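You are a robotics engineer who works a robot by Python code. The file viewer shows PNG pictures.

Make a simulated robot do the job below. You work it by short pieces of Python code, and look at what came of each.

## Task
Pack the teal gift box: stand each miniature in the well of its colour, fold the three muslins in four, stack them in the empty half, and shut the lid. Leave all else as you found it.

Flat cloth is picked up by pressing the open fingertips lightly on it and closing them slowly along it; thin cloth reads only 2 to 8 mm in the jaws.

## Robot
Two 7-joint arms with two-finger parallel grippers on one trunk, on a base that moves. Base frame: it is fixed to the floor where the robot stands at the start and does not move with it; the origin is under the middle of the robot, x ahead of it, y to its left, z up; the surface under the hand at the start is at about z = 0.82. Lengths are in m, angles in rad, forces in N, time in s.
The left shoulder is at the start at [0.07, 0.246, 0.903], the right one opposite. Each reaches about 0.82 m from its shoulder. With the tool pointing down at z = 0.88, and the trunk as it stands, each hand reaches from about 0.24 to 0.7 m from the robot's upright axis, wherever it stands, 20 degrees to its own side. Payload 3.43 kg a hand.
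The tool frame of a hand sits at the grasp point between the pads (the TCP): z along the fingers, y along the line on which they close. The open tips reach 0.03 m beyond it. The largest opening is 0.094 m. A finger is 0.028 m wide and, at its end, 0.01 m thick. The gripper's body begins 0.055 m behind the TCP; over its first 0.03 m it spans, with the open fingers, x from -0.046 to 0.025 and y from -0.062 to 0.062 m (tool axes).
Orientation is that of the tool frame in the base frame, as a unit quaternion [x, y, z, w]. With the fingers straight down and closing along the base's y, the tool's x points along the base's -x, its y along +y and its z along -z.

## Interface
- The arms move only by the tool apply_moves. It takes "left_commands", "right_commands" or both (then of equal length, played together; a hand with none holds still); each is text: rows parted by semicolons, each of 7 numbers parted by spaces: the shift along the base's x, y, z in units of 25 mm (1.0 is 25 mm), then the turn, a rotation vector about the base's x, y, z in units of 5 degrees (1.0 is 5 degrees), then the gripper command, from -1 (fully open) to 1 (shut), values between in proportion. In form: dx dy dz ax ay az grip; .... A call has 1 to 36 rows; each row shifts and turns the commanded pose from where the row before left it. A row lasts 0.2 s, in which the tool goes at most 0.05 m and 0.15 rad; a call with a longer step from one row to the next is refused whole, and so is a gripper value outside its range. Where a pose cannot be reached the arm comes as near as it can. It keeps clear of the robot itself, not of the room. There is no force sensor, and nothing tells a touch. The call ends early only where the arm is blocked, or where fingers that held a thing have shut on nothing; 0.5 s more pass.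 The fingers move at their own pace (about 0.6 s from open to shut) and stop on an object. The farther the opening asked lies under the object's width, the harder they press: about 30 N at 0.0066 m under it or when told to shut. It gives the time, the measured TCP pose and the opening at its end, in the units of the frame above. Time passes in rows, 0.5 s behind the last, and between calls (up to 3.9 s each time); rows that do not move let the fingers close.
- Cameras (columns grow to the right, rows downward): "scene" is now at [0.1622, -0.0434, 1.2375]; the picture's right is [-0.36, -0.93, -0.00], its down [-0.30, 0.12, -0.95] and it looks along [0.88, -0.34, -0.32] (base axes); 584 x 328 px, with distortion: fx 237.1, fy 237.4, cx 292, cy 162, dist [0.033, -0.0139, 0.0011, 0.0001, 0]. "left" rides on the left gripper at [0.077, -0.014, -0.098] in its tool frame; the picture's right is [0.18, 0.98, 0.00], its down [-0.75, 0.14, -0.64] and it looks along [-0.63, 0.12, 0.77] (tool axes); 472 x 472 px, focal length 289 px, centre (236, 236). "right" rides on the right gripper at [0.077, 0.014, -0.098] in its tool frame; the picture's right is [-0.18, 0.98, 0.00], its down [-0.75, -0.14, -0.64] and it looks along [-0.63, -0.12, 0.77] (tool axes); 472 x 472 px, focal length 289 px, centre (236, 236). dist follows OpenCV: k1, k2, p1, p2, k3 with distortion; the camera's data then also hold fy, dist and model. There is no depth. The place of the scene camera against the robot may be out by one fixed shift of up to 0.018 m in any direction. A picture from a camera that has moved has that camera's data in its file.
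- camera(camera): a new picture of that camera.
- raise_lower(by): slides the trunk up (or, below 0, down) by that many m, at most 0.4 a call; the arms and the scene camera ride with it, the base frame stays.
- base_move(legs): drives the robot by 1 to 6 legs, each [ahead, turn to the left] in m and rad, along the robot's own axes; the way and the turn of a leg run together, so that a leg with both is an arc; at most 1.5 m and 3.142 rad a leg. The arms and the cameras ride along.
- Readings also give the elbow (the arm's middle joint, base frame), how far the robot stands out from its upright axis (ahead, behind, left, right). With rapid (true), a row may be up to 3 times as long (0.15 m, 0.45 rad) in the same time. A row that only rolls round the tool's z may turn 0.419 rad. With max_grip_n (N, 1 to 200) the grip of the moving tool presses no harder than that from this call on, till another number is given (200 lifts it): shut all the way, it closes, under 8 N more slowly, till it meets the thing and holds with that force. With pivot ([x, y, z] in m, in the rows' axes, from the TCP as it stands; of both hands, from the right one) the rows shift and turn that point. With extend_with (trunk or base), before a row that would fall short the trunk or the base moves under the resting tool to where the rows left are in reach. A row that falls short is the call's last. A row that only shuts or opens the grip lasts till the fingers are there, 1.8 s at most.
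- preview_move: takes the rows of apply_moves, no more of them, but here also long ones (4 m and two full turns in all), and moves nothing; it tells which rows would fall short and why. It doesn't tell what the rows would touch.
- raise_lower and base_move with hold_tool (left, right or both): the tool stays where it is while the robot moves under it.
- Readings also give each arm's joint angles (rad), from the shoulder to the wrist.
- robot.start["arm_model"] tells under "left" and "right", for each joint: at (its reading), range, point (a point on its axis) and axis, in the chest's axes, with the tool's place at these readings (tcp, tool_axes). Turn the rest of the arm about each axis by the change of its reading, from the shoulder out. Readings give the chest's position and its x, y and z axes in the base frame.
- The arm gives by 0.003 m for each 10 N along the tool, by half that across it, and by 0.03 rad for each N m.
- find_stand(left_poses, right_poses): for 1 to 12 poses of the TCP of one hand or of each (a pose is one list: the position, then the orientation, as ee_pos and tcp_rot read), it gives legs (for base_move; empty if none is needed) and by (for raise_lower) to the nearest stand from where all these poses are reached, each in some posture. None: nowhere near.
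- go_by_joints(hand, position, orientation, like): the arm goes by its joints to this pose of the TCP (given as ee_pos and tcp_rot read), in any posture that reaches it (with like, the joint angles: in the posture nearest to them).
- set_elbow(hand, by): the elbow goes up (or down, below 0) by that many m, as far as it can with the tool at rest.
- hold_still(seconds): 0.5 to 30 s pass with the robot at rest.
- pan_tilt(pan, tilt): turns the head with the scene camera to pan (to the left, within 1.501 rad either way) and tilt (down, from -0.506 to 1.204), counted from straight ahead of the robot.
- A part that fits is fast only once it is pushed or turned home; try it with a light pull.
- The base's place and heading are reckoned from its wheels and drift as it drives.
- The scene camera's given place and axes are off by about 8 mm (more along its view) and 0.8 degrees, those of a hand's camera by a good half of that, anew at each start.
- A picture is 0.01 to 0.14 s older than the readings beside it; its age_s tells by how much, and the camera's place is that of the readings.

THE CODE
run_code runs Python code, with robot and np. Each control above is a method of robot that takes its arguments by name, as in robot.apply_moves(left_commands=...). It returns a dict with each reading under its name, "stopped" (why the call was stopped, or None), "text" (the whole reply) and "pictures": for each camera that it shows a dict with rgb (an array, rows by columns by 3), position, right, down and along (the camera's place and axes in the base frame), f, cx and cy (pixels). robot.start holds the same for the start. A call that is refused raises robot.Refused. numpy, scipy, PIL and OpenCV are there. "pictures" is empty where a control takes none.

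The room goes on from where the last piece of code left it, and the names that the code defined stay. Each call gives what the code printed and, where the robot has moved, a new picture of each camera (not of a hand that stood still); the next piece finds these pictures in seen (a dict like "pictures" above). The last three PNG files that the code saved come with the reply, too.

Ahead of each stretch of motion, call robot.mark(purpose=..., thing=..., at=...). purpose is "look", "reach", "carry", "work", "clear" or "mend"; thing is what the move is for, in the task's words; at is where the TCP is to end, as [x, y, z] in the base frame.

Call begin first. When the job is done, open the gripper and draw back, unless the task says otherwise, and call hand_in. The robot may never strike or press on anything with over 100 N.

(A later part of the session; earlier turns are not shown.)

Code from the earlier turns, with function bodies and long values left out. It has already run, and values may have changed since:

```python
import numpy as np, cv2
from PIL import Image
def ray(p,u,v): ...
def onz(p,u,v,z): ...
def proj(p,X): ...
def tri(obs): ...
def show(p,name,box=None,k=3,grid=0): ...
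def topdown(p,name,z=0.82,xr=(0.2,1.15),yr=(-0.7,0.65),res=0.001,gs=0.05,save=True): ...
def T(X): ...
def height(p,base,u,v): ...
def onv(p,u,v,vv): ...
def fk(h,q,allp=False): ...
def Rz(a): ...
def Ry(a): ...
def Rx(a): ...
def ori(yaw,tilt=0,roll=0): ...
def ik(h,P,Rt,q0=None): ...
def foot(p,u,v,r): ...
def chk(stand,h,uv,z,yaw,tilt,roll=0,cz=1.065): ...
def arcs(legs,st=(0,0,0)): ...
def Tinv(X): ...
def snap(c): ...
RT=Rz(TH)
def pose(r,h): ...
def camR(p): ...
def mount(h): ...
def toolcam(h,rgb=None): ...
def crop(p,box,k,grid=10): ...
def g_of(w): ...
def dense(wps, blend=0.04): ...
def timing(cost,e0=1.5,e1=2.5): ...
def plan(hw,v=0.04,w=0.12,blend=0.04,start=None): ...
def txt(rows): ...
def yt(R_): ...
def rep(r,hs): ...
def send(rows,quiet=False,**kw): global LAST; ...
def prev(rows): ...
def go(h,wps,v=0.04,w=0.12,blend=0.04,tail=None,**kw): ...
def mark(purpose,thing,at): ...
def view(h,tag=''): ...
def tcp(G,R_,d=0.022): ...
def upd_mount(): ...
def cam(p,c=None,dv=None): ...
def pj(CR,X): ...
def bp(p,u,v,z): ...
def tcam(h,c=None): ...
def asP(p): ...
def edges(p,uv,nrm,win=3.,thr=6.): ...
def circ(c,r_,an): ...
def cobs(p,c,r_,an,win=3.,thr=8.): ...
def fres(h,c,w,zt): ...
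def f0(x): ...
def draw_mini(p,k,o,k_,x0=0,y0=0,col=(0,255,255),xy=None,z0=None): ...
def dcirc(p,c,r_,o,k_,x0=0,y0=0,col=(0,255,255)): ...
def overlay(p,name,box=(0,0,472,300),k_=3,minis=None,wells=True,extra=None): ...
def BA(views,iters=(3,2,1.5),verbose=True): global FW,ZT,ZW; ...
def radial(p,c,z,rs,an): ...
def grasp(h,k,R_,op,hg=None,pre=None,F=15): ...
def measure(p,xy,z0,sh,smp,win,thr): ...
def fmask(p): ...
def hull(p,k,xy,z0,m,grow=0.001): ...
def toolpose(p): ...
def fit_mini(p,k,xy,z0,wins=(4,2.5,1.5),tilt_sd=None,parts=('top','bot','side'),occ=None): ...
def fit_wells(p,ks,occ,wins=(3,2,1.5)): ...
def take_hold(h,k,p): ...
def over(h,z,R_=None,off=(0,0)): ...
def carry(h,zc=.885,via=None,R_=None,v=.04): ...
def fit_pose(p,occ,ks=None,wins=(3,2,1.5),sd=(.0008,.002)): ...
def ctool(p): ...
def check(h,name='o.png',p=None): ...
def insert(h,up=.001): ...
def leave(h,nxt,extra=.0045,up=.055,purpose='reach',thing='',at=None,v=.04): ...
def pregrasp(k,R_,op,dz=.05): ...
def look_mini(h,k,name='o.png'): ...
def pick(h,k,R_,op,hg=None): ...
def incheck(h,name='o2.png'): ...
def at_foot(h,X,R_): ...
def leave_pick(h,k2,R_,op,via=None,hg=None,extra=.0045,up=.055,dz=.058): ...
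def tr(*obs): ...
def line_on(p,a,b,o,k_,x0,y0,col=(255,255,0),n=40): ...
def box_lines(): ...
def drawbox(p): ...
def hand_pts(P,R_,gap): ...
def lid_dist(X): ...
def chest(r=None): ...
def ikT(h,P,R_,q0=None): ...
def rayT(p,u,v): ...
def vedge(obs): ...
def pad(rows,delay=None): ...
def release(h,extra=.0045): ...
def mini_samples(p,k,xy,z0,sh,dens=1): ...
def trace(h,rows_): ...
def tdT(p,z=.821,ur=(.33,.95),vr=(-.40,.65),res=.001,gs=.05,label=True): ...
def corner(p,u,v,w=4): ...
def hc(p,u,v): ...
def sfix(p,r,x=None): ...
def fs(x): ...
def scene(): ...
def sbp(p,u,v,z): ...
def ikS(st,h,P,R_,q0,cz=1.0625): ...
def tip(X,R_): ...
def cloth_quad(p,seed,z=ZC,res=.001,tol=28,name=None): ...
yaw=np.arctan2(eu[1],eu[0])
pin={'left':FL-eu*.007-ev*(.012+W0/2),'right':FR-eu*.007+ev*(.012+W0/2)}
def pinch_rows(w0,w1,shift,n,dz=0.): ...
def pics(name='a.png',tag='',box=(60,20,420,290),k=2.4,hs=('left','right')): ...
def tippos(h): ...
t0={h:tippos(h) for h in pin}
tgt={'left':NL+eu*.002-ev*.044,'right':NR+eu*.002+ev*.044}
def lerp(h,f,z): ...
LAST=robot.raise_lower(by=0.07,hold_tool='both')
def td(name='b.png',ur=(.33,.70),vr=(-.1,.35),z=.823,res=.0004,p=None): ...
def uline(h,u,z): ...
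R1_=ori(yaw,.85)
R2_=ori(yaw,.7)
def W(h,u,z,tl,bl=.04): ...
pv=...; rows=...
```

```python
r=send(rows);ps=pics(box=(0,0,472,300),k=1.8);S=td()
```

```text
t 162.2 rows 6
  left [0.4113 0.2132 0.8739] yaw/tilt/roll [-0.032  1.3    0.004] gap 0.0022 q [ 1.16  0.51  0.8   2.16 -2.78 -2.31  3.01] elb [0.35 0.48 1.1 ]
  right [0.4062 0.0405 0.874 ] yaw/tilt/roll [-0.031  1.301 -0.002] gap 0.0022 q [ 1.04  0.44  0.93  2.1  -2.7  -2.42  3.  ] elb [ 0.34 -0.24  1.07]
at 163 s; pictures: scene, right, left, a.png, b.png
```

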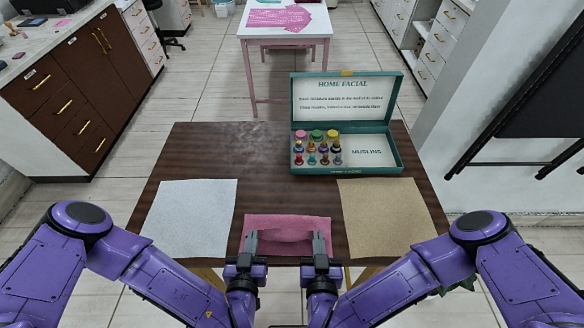

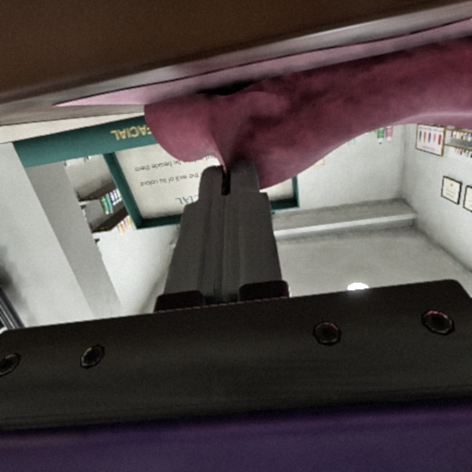

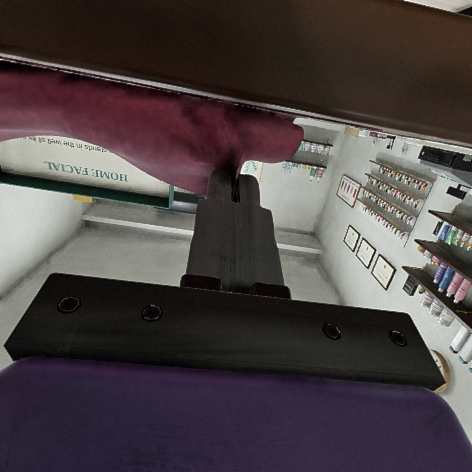

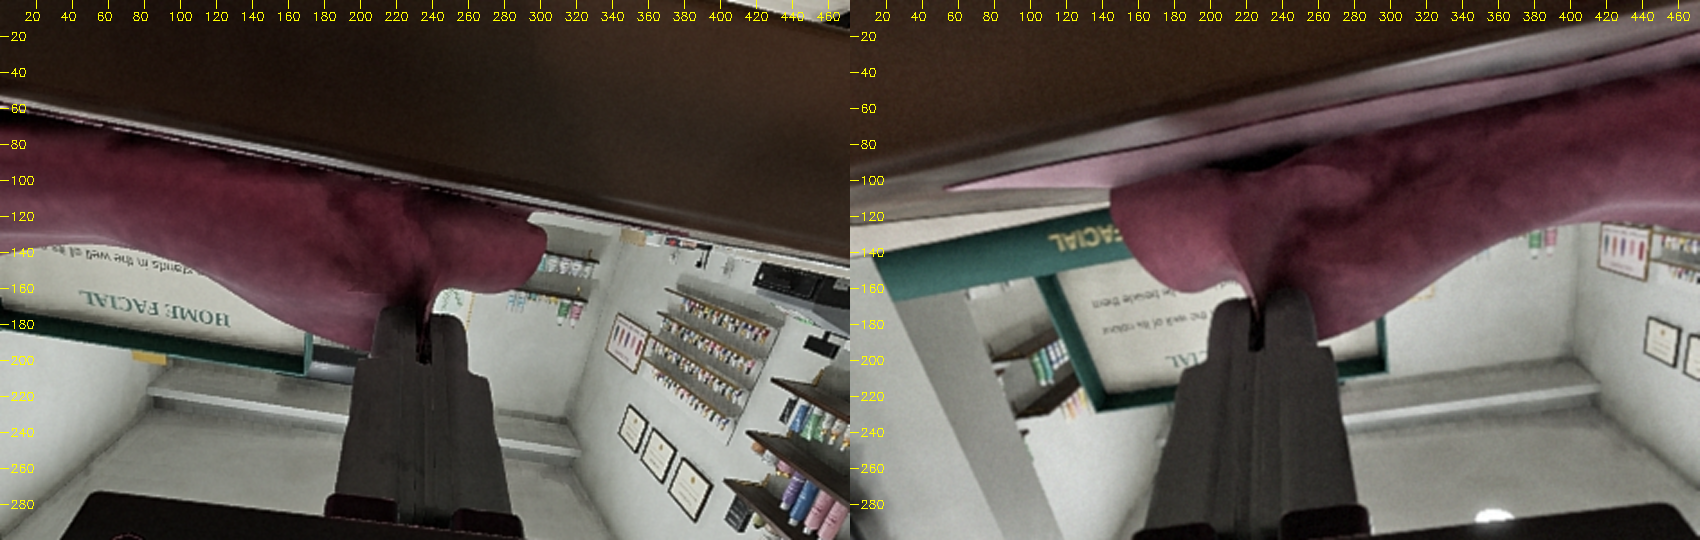

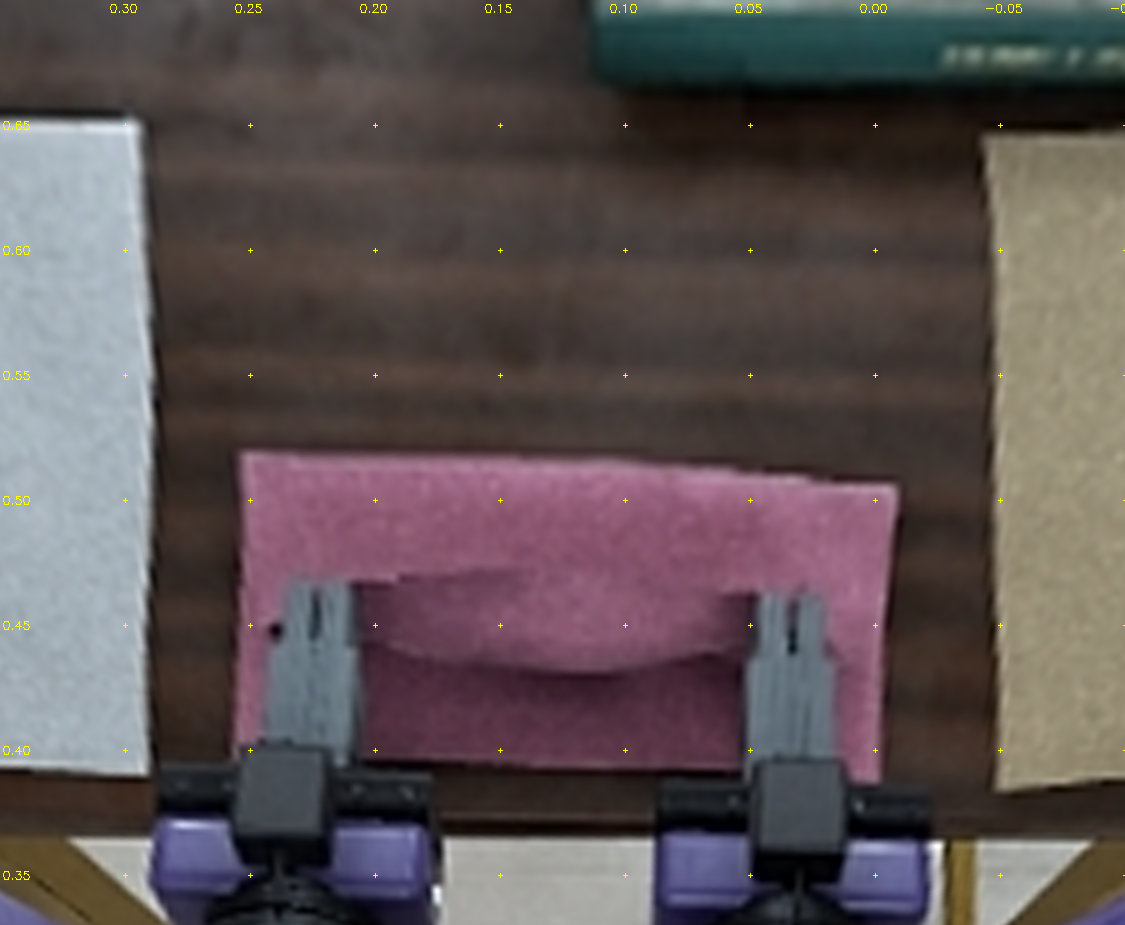

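```python
def rel(d,g=1,rot=(0,0,0)): return np.r_[RT@np.array(d,float)/.025,RT@np.array(rot,float)/np.radians(5),g]
def both(f): return {'left':f(1),'right':f(-1)}
rows=both(lambda sg:[rel([-.001,sg*.002,-.007]),rel([-.003,sg*.002,-.008]),rel([-.006+(0 if sg>0 else .002),sg*.001,-.005]),rel([-.007+(0 if sg>0 else .002),0,-.003])])
print(prev(rows))
r=send(rows);ps=pics(box=(0,0,472,300),k=1.8);S=td();print({h:tippos(h) for h in pin})
```

```text
every row is in reach
t 164.0 rows 4
  left [0.394  0.2174 0.851 ] yaw/tilt/roll [-0.03   1.3    0.003] gap 0.0022 q [ 1.07  0.52  0.8   2.11 -2.86 -2.32  3.02] elb [0.33 0.48 1.08]
  right [0.3932 0.0358 0.851 ] yaw/tilt/roll [-0.031  1.301 -0.002] gap 0.0022 q [ 0.98  0.44  0.91  2.04 -2.75 -2.42  3.03] elb [ 0.33 -0.23  1.05]
{'left': array([0.4229, 0.2166, 0.843 ]), 'right': array([0.4221, 0.0349, 0.843 ])}
at 164 s; pictures: scene, right, left, a.png, b.png
```

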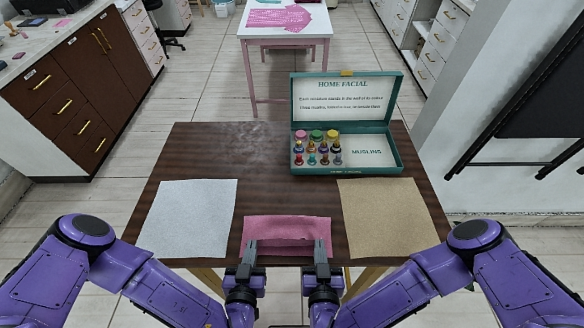

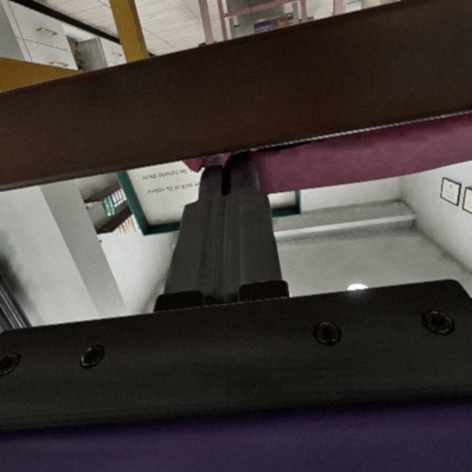

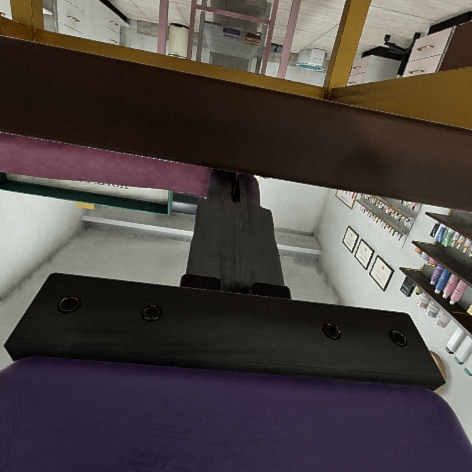

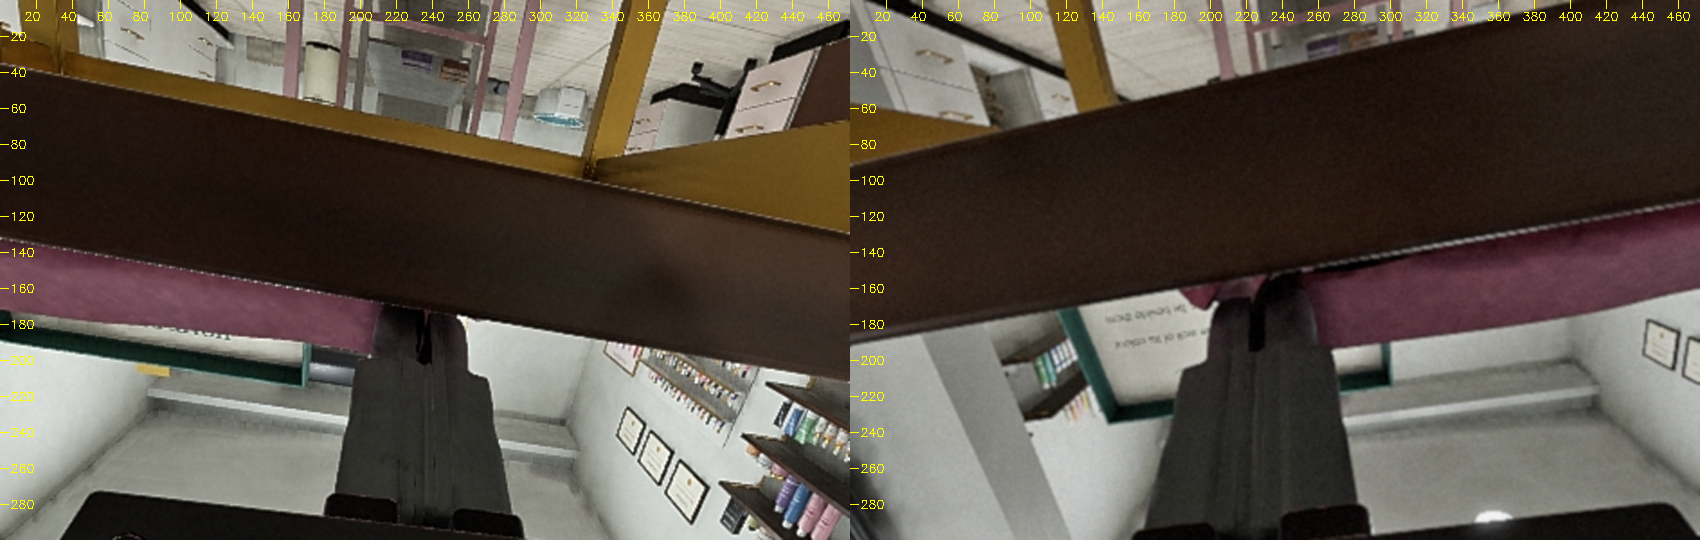

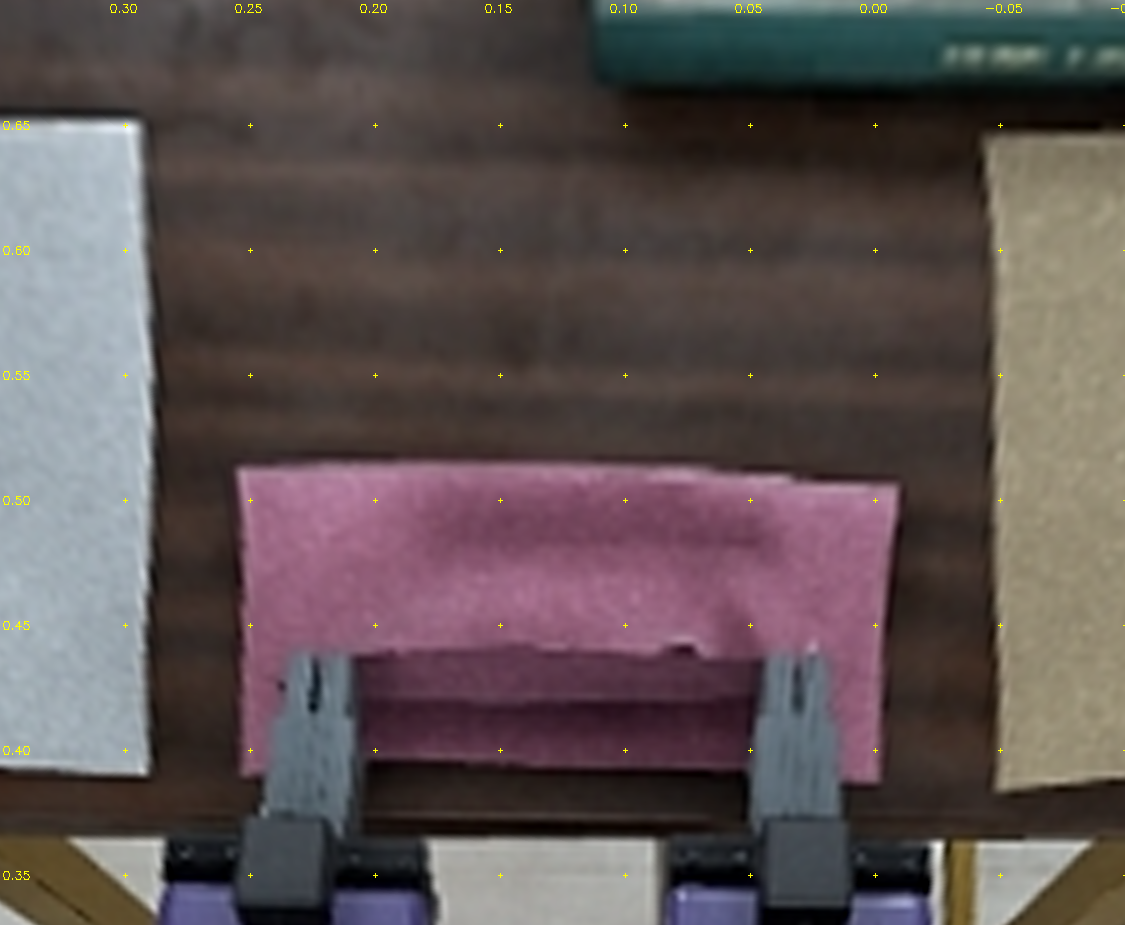

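```python
g=g_of(.03)
rows=both(lambda sg:[rel([-.003,0,0],g_of(.012)),rel([-.005,sg*.003,0],g),rel([-.01,sg*.003,0],g),rel([-.014,sg*.002,.002],g,(0,.03,0)),rel([-.012,0,.006],g,(0,.06,0)),rel([-.004,0,.012],g,(0,.1,0))])
pv=prev(rows);print(pv)
if 'every row' in pv:
    mark('clear','pink muslin',pose(LAST,'left')[0]+[-.048,0,.02])
    r=send(rows);ps=pics(box=(0,0,472,300),k=1.8);S=td();print({h:tippos(h) for h in pin})
```

```text
left hand would fall short: row 3 (row 3: joint 5, 7 at its end (1 is at the shoulder); short by 0.012 m and 0.017 rad; another posture of the arm reaches the last pose; with extend_with the robot looks for a place from which the rows are in reach)
at 164 s; pictures: scene
```

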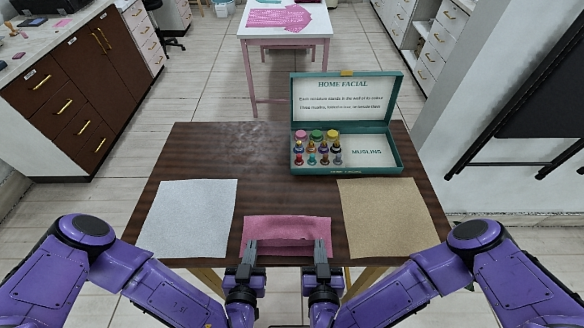

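```python
tp={h:tippos(h) for h in pin}
rows=plan({h:[(tip(tp[h]+[-.015,sg*.004,0],ori(yaw,1.2)),ori(yaw,1.2),g),(tip(tp[h]+[-.05,sg*.008,.008],ori(yaw,1.02)),ori(yaw,1.02),g)] for h,sg in(('left',1),('right',-1))},v=.014)
for h in rows: rows[h]=[rel([0,0,0],g_of(.014))]+rows[h]
pv=prev(rows);print(pv)
if 'every row' in pv:
    mark('clear','pink muslin',tip(tp['left']+[-.05,.008,.008],ori(yaw,1.02)))
    r=send(rows);ps=pics(box=(0,0,472,300),k=1.8);S=td();print({h:tippos(h) for h in pin})
```

```text
every row is in reach
t 166.2 rows 7
  left [0.3477 0.2262 0.8665] yaw/tilt/roll [-0.032  1.024  0.003] gap 0.0301 q [ 1.12  0.61  0.81  2.36 -2.69 -2.25  2.92] elb [0.33 0.51 1.09]
  right [0.3465 0.028  0.8663] yaw/tilt/roll [-0.028  1.022 -0.002] gap 0.0301 q [ 0.98  0.53  0.96  2.29 -2.58 -2.38  2.94] elb [ 0.32 -0.26  1.06]
{'left': array([0.3733, 0.2254, 0.8509]), 'right': array([0.3721, 0.0272, 0.8507])}
at 166 s; pictures: scene, right, left, a.png, b.png
```

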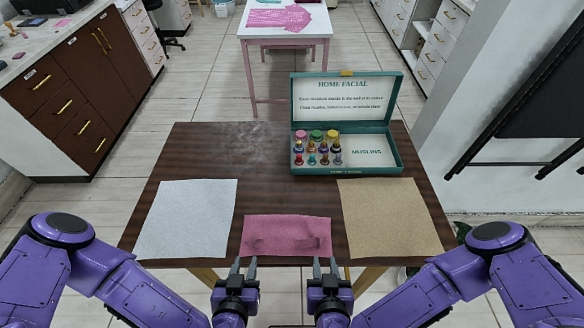

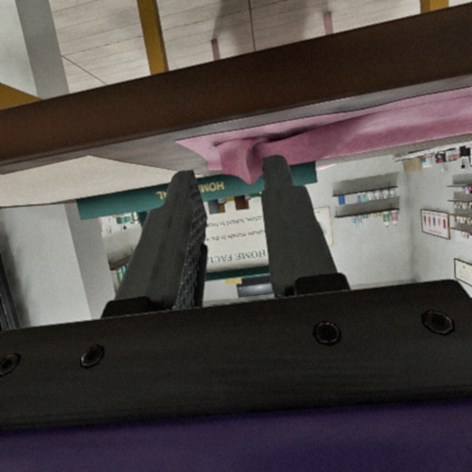

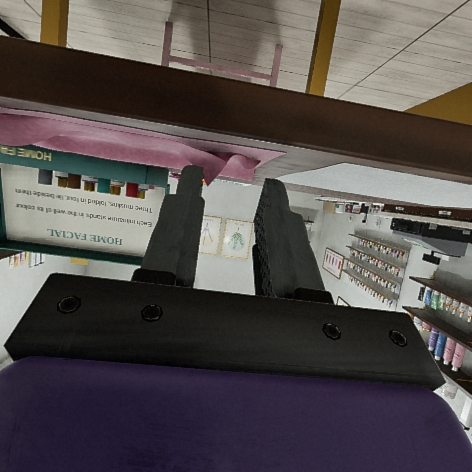

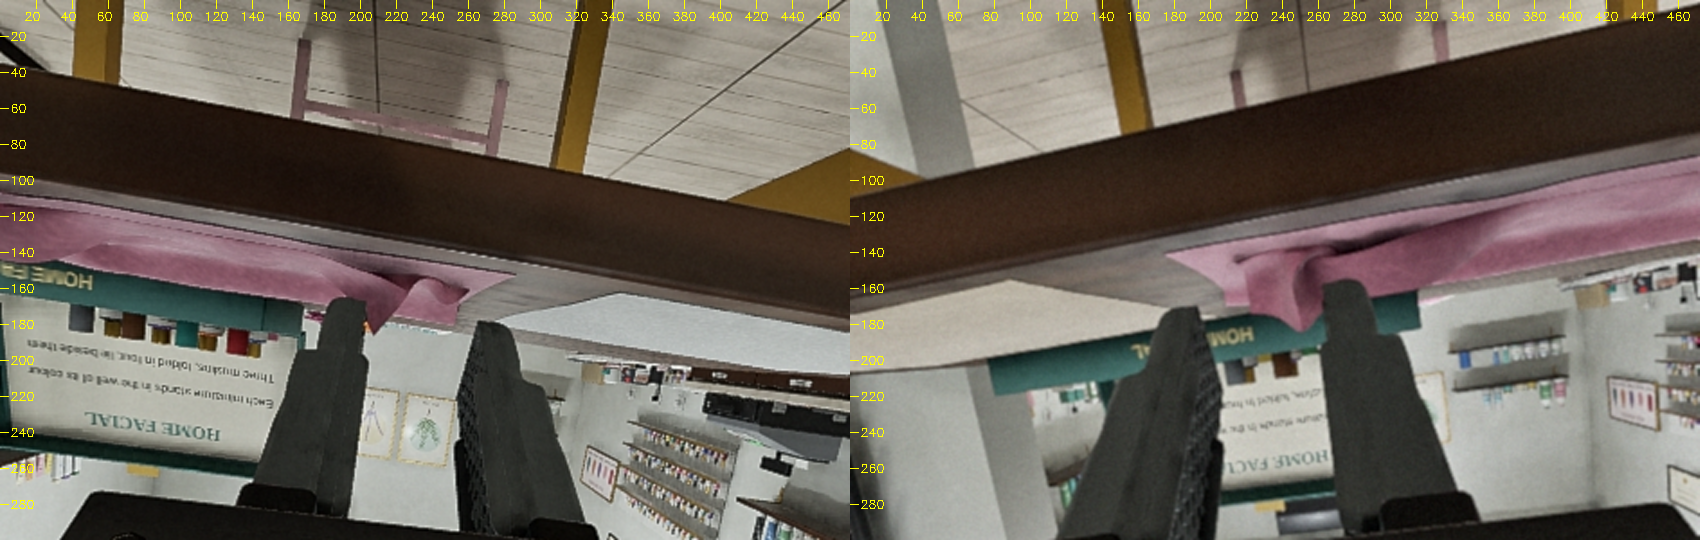

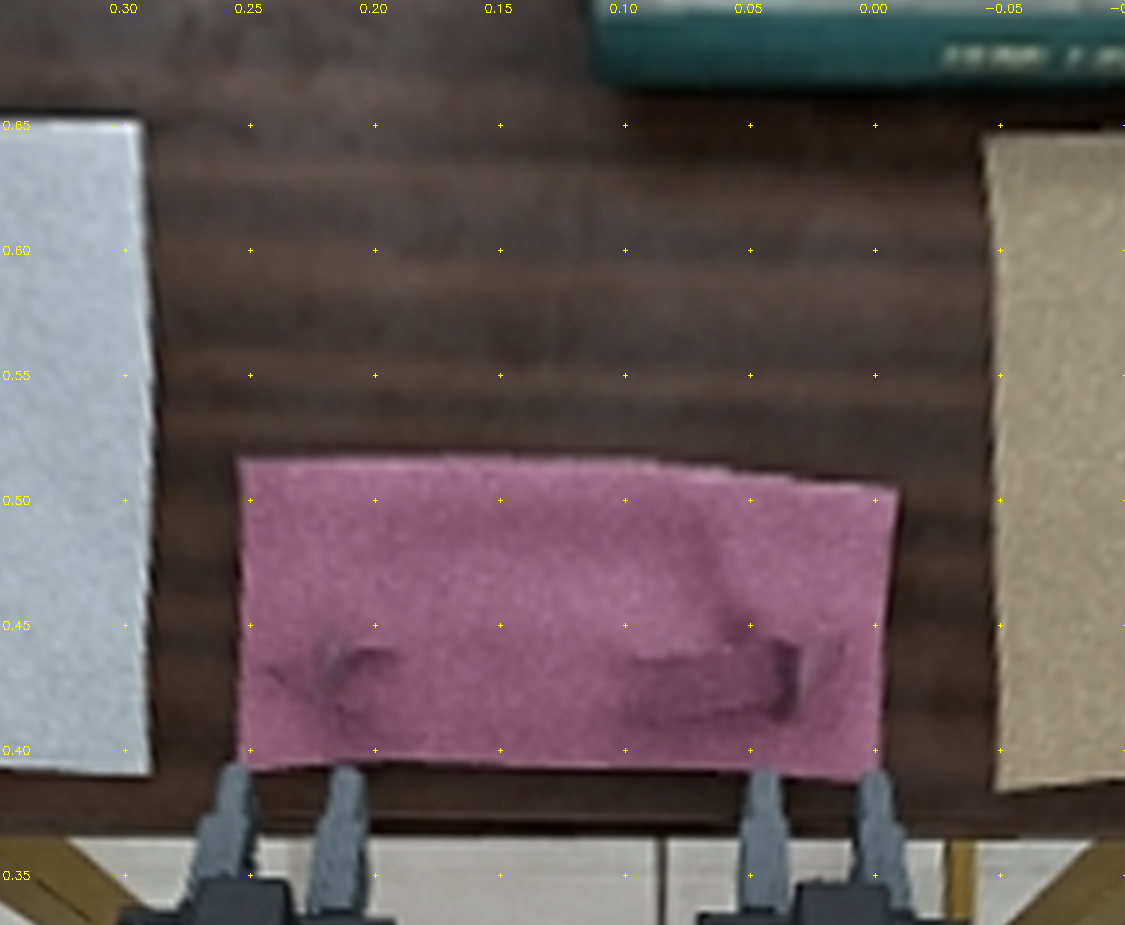

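```python
g=g_of(.02)
rows=plan({h:[(tip([.41,v_,.885],ori(yaw,.6)),ori(yaw,.6),g,.04),(tip([.475,v_,.875],ori(yaw,0)),ori(yaw,0),g)] for h,v_ in(('left',.208),('right',.052))},v=.03)
pv=prev(rows);print(pv)
if 'every row' in pv:
    mark('mend','pink muslin: smooth the standing pleats flat',[.475,.208,.905])
    r=send(rows);ps=pics(box=(40,0,440,200),k=2.2)
    Image.fromarray(np.vstack([tdT(p,.824,(.36,.55),(-.03,.29),.00025) for p in ps])).save('b.png')
```

```text
every row is in reach
t 168.9 rows 11
  left [0.4742 0.2076 0.9053] yaw/tilt/roll [-0.028 -0.001 -0.004] gap 0.0202 q [ 1.55  0.62  1.23  1.9  -1.28 -1.47  1.7 ] elb [0.36 0.5  1.21]
  right [0.4748 0.0518 0.9055] yaw/tilt/roll [-0.034  0.    -0.002] gap 0.0202 q [ 1.28  0.55  1.52  1.84 -1.33 -1.74  1.88] elb [ 0.36 -0.26  1.15]
at 169 s; pictures: scene, right, left, a.png, b.png
```

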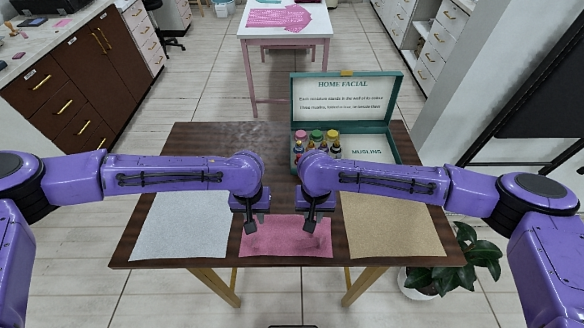

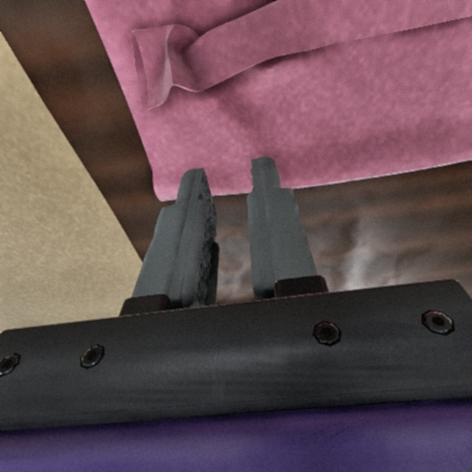

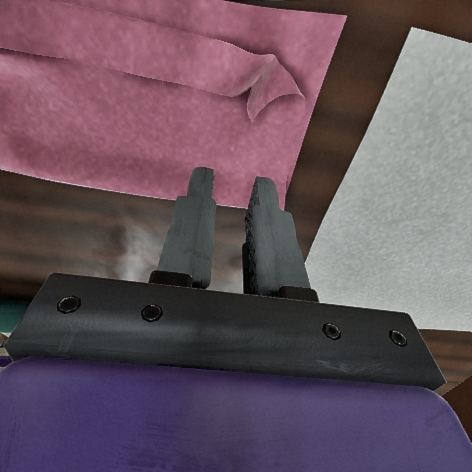

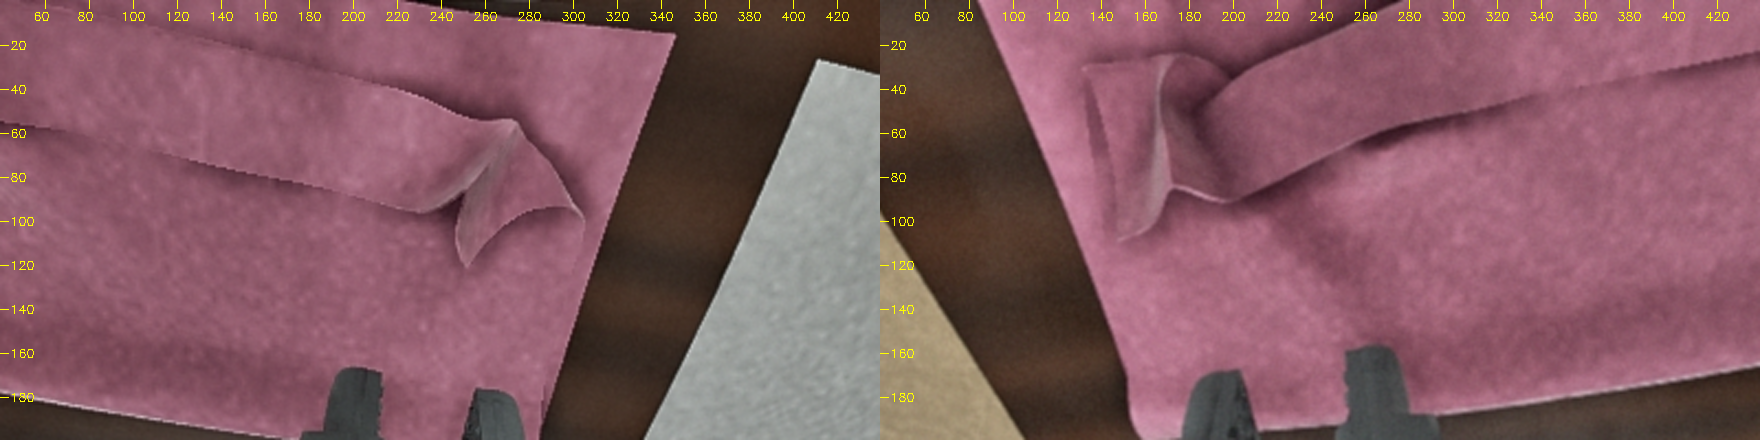

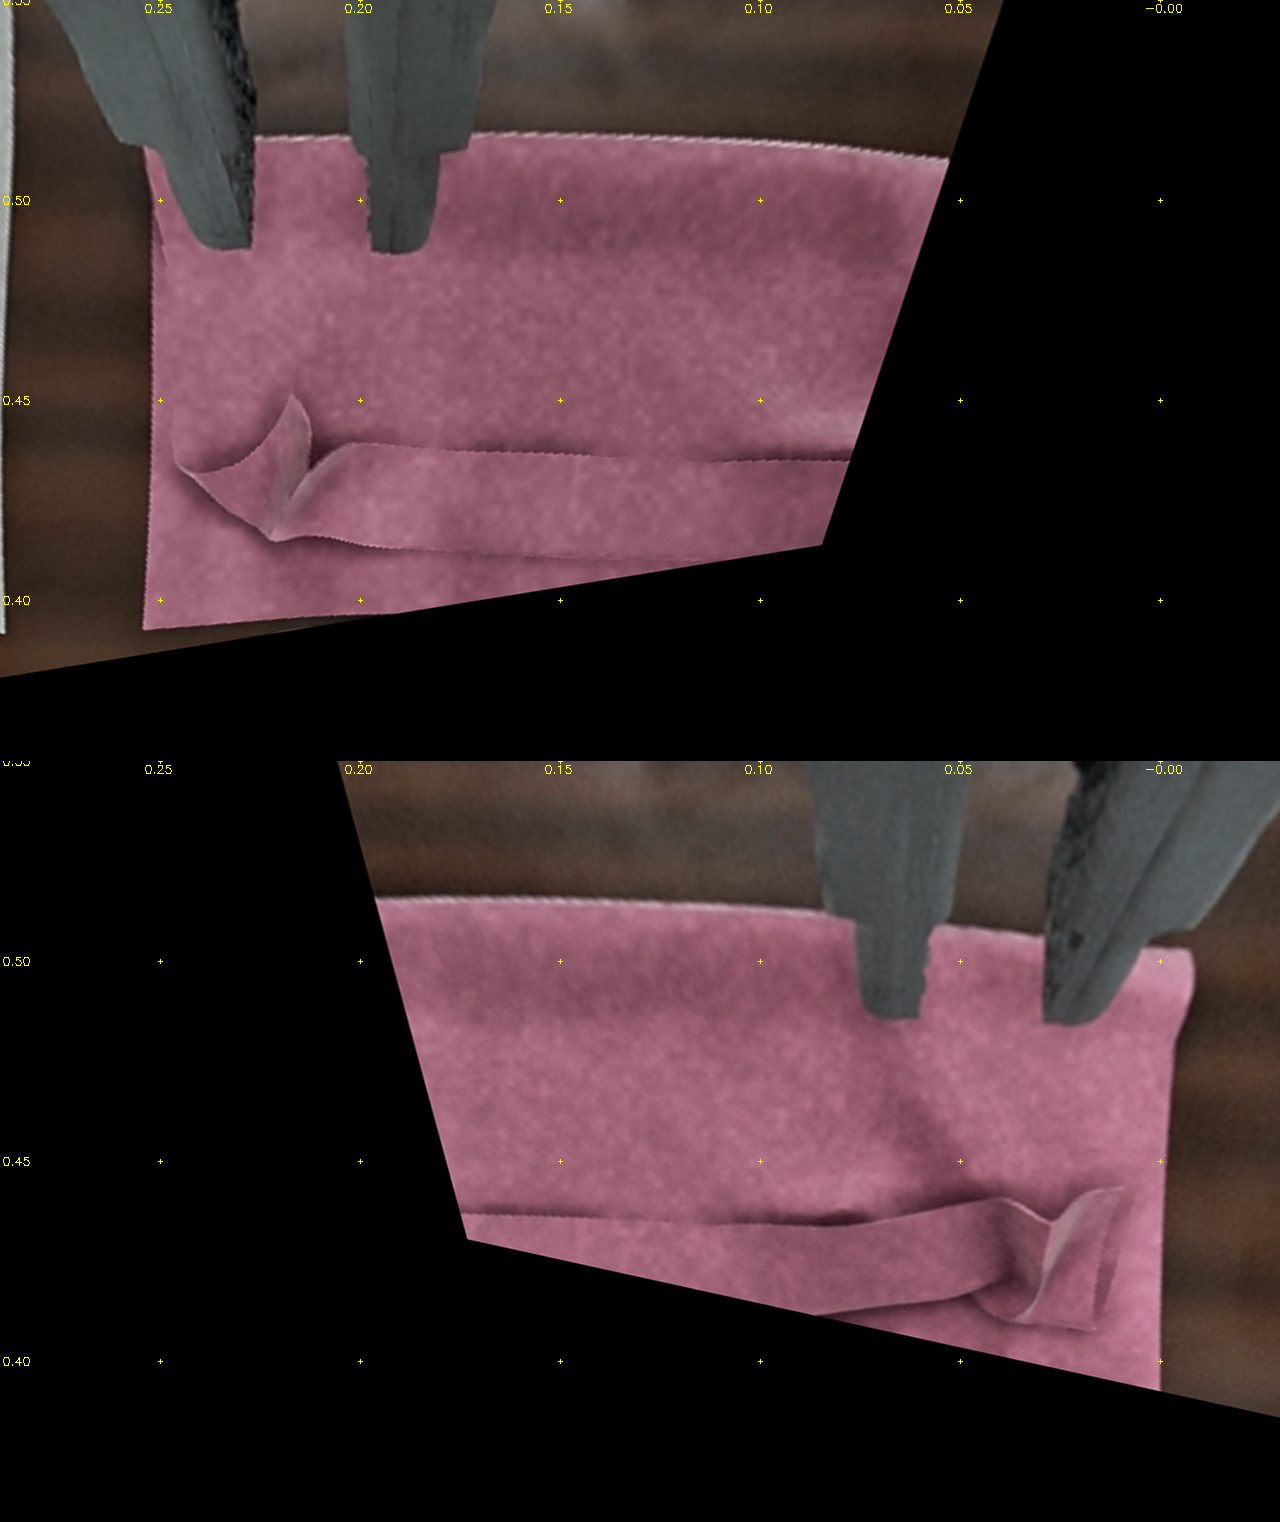

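```python
def OL(psi,tilt=0,lean=0,ld=0):
    # hand heading psi, own tilt; then the whole hand leans so that it points towards heading ld
    return Rz(ld)@Ry(-lean)@Rz(-ld)@ori(psi,tilt)
PSI={'left':-np.pi/2-.045,'right':np.pi/2-.045}
W0=.022;g0=g_of(W0)
pin={'left':np.array([.508,.240]),'right':np.array([.4965,.007])}
Rq={h:OL(PSI[h],0,-.05) for h in pin}
rows=plan({h:[(tip([*(pin[h]),.875],Rq[h]),Rq[h],g0,.02),(tip([*pin[h],.85],Rq[h]),Rq[h],g0)] for h in pin},v=.03,w=.14)
pv=prev(rows);print(pv)
if 'every row' in pv:
    mark('mend','pink muslin: take it by the middle fold',tip([*pin['left'],.82],Rq['left']))
    r=send(rows);ps=pics(box=(40,0,440,260),k=2.2)
    Image.fromarray(np.hstack([tdT(ps[0],.824,(.38,.6),(.12,.3),.00025),tdT(ps[1],.824,(.38,.6),(-.05,.13),.00025)])).save('b.png');print({h:tippos(h) for h in pin})
```

```text
every row is in reach
t 172.4 rows 15
  left [0.5104 0.2401 0.8805] yaw/tilt/roll [-1.617  0.001 -0.048] gap 0.0202 q [ 1.37  0.67  1.39  1.73 -1.28 -1.57 -0.05] elb [0.35 0.52 1.17]
  right [0.4984 0.0073 0.8807] yaw/tilt/roll [ 1.527 -0.005  0.046] gap 0.023 q [ 1.13  0.62  1.66  1.75 -1.35 -1.8   0.16] elb [ 0.34 -0.28  1.12]
{'left': array([0.509 , 0.2402, 0.8505]), 'right': array([0.497 , 0.0073, 0.8507])}
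at 172 s; pictures: scene, right, left, a.png, b.png
```

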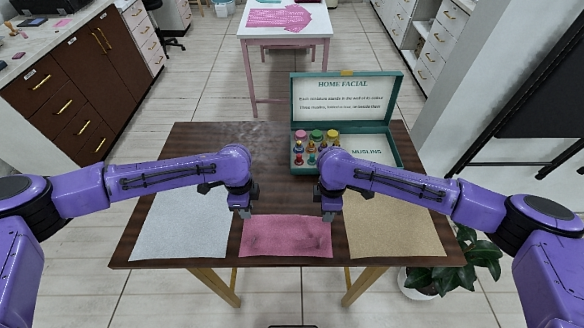

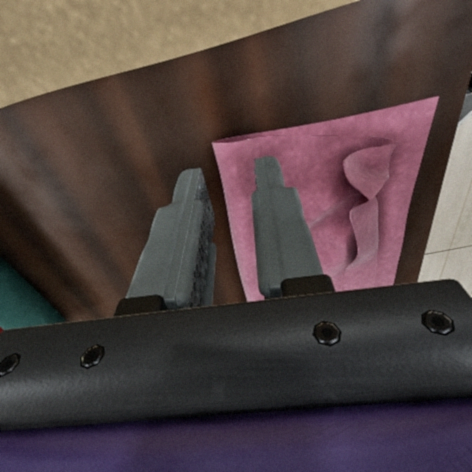

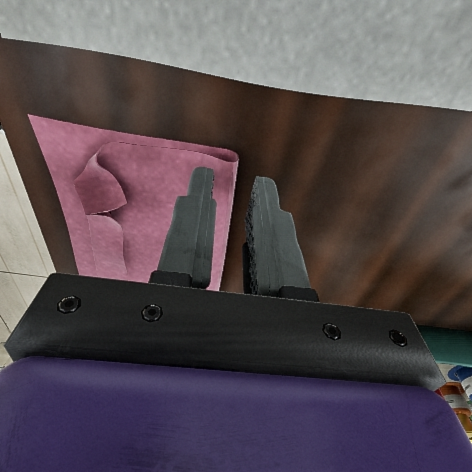

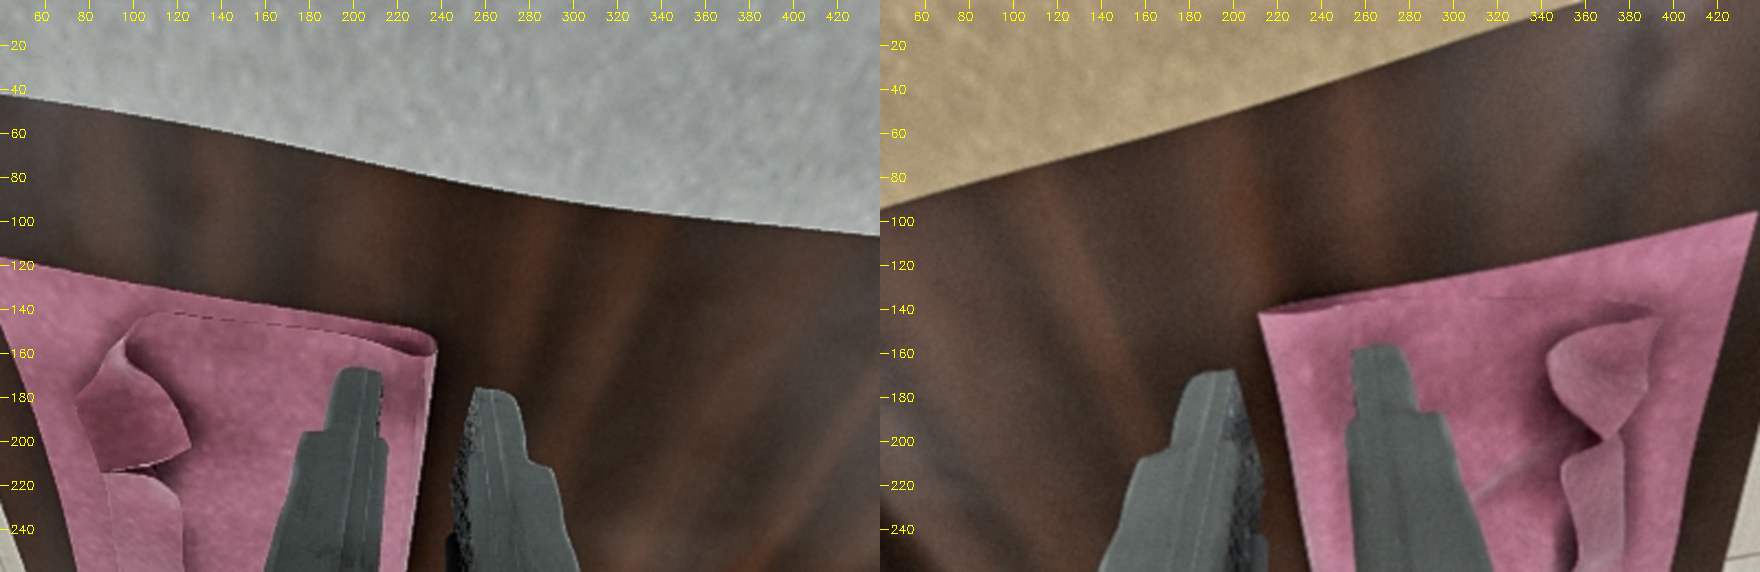

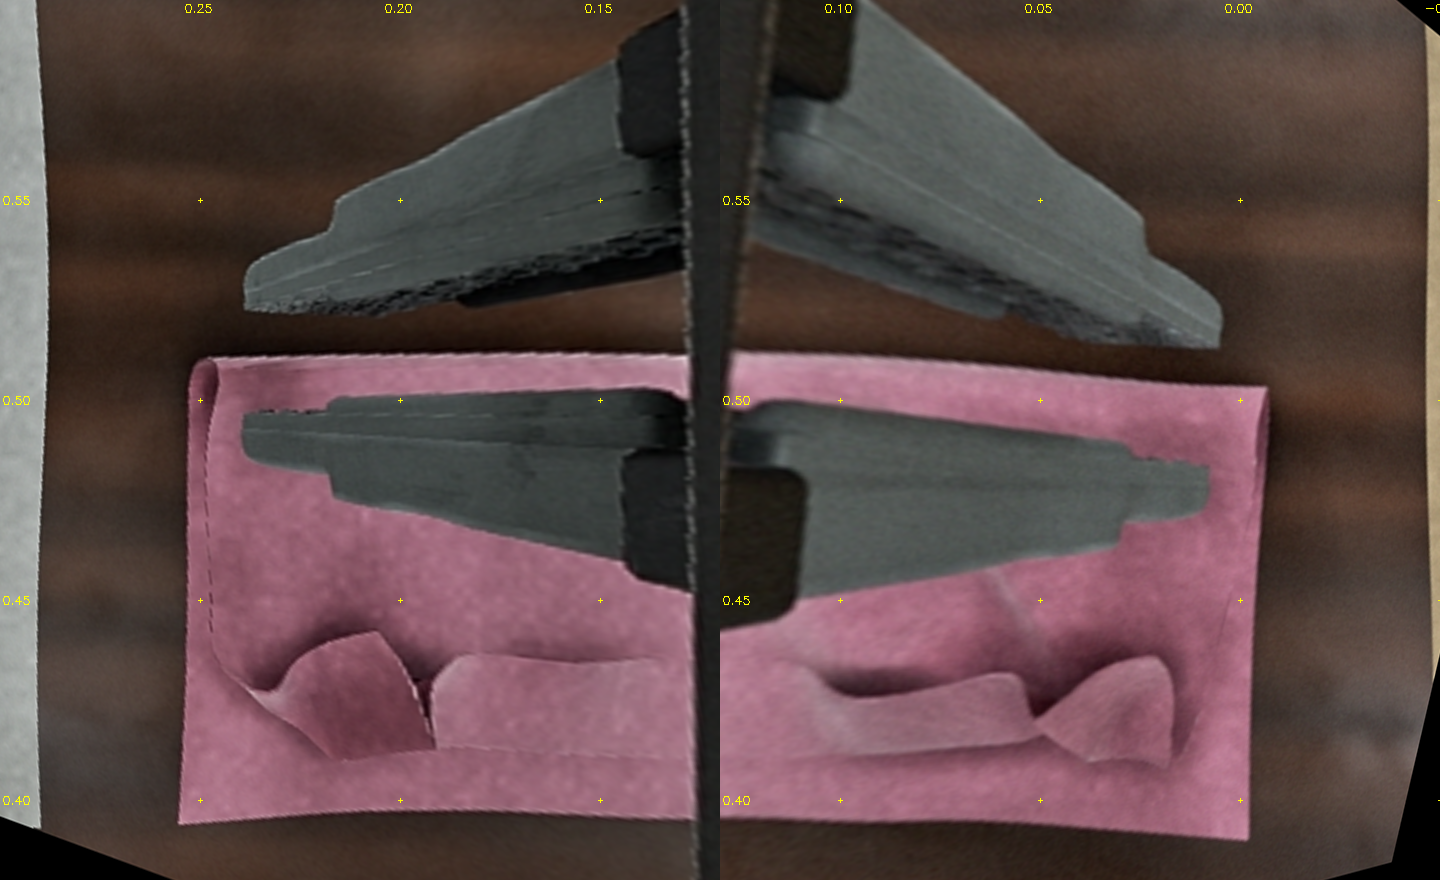

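```python
CMDZ={}
pin['left']=np.array([.5045,.239]);pin['right']=np.array([.4970,.007])
rows=plan({h:[(tip([*pin[h],.828],Rq[h]),Rq[h],g0)] for h in pin},v=.015)
for h in rows: rows[h]+=[rel([0,0,-.004],g0),rel([0,0,-.0025],g0),rel([0,0,-.001],g0),rel([0,0,0],g0)]+[rel([0,0,0],g_of(w)) for w in(.017,.012)]+[rel([0,0,0],1)]
r=send(rows);ps=pics(box=(100,80,380,260),k=3);print({h:tippos(h) for h in pin})
```

```text
t 180.0 rows 11
  left [0.5055 0.2387 0.8525] yaw/tilt/roll [-1.618  0.003 -0.042] gap 0.0029 q [ 1.31  0.65  1.38  1.7  -1.35 -1.52 -0.07] elb [0.35 0.51 1.15]
  right [0.4981 0.0068 0.8515] yaw/tilt/roll [1.525 0.003 0.05 ] gap 0.0 q [ 1.07  0.61  1.66  1.7  -1.42 -1.74  0.1 ] elb [ 0.34 -0.28  1.1 ]
{'left': array([0.5042, 0.2386, 0.8225]), 'right': array([0.4966, 0.0069, 0.8215])}
at 180 s; pictures: scene, right, left, a.png
```

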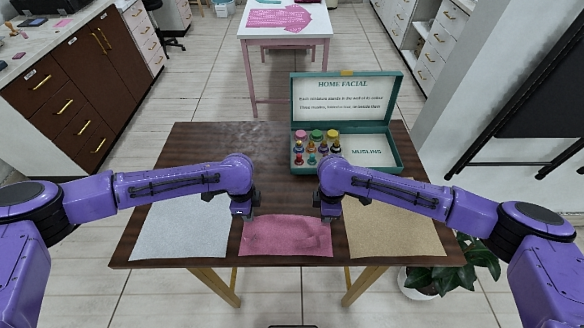

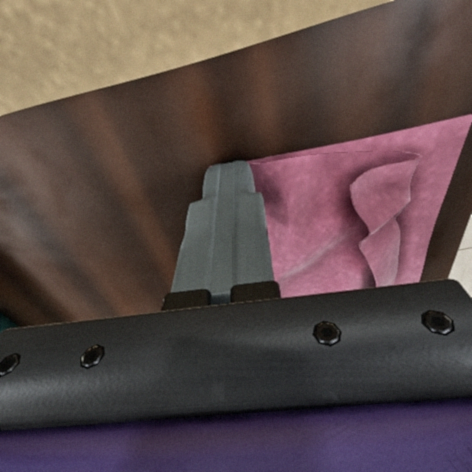

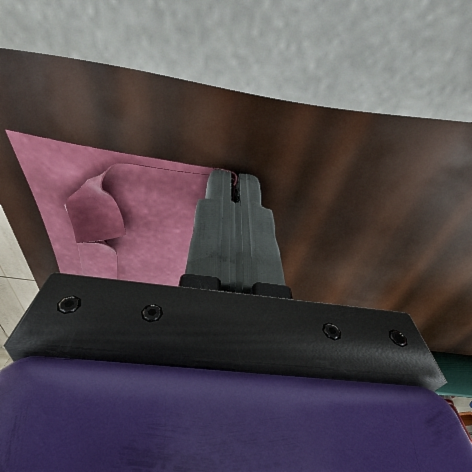

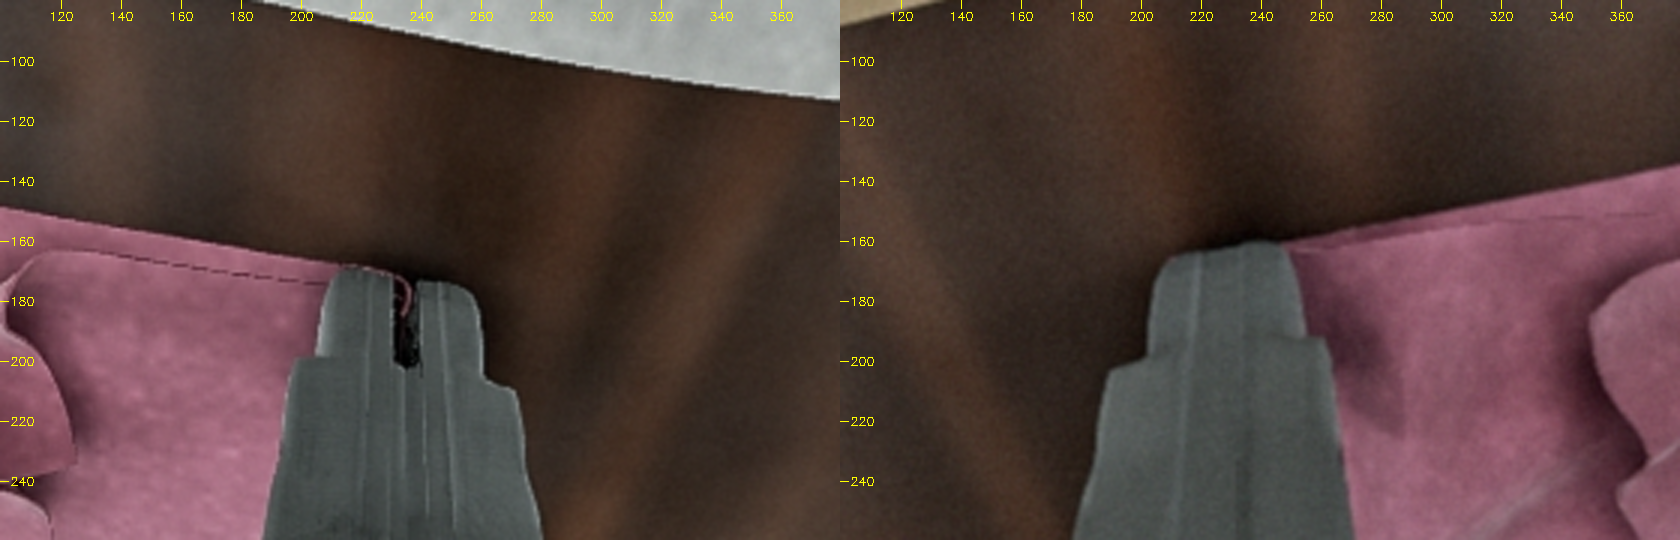

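```python
mark('mend','pink muslin: grip the fold anew with the right hand',tip([*pin['right'],.835],Rq['right']))
g1=g_of(.03)
r=send({'right':[rel([0,0,.006],1),rel([0,0,.006],g1,(0,-.025,0)),rel([0,0,.002],g1,(0,-.025,0))]})
p=view('right','re');Image.fromarray(np.hstack([crop(p,(120,80,400,280),3,20),tdT(p,.823,(.42,.57),(-.05,.1),.00025)[:600]])).save('a.png');print(tippos('right'))
```

```text
t 181.1 rows 3
  right [0.4977 0.0066 0.8641] yaw/tilt/roll [1.525 0.004 0.005] gap 0.0301 q [ 1.09  0.64  1.65  1.76 -1.45 -1.74  0.14] elb [ 0.33 -0.28  1.11]
[0.4975 0.0067 0.8341]
at 181 s; pictures: scene, right, a.png
```

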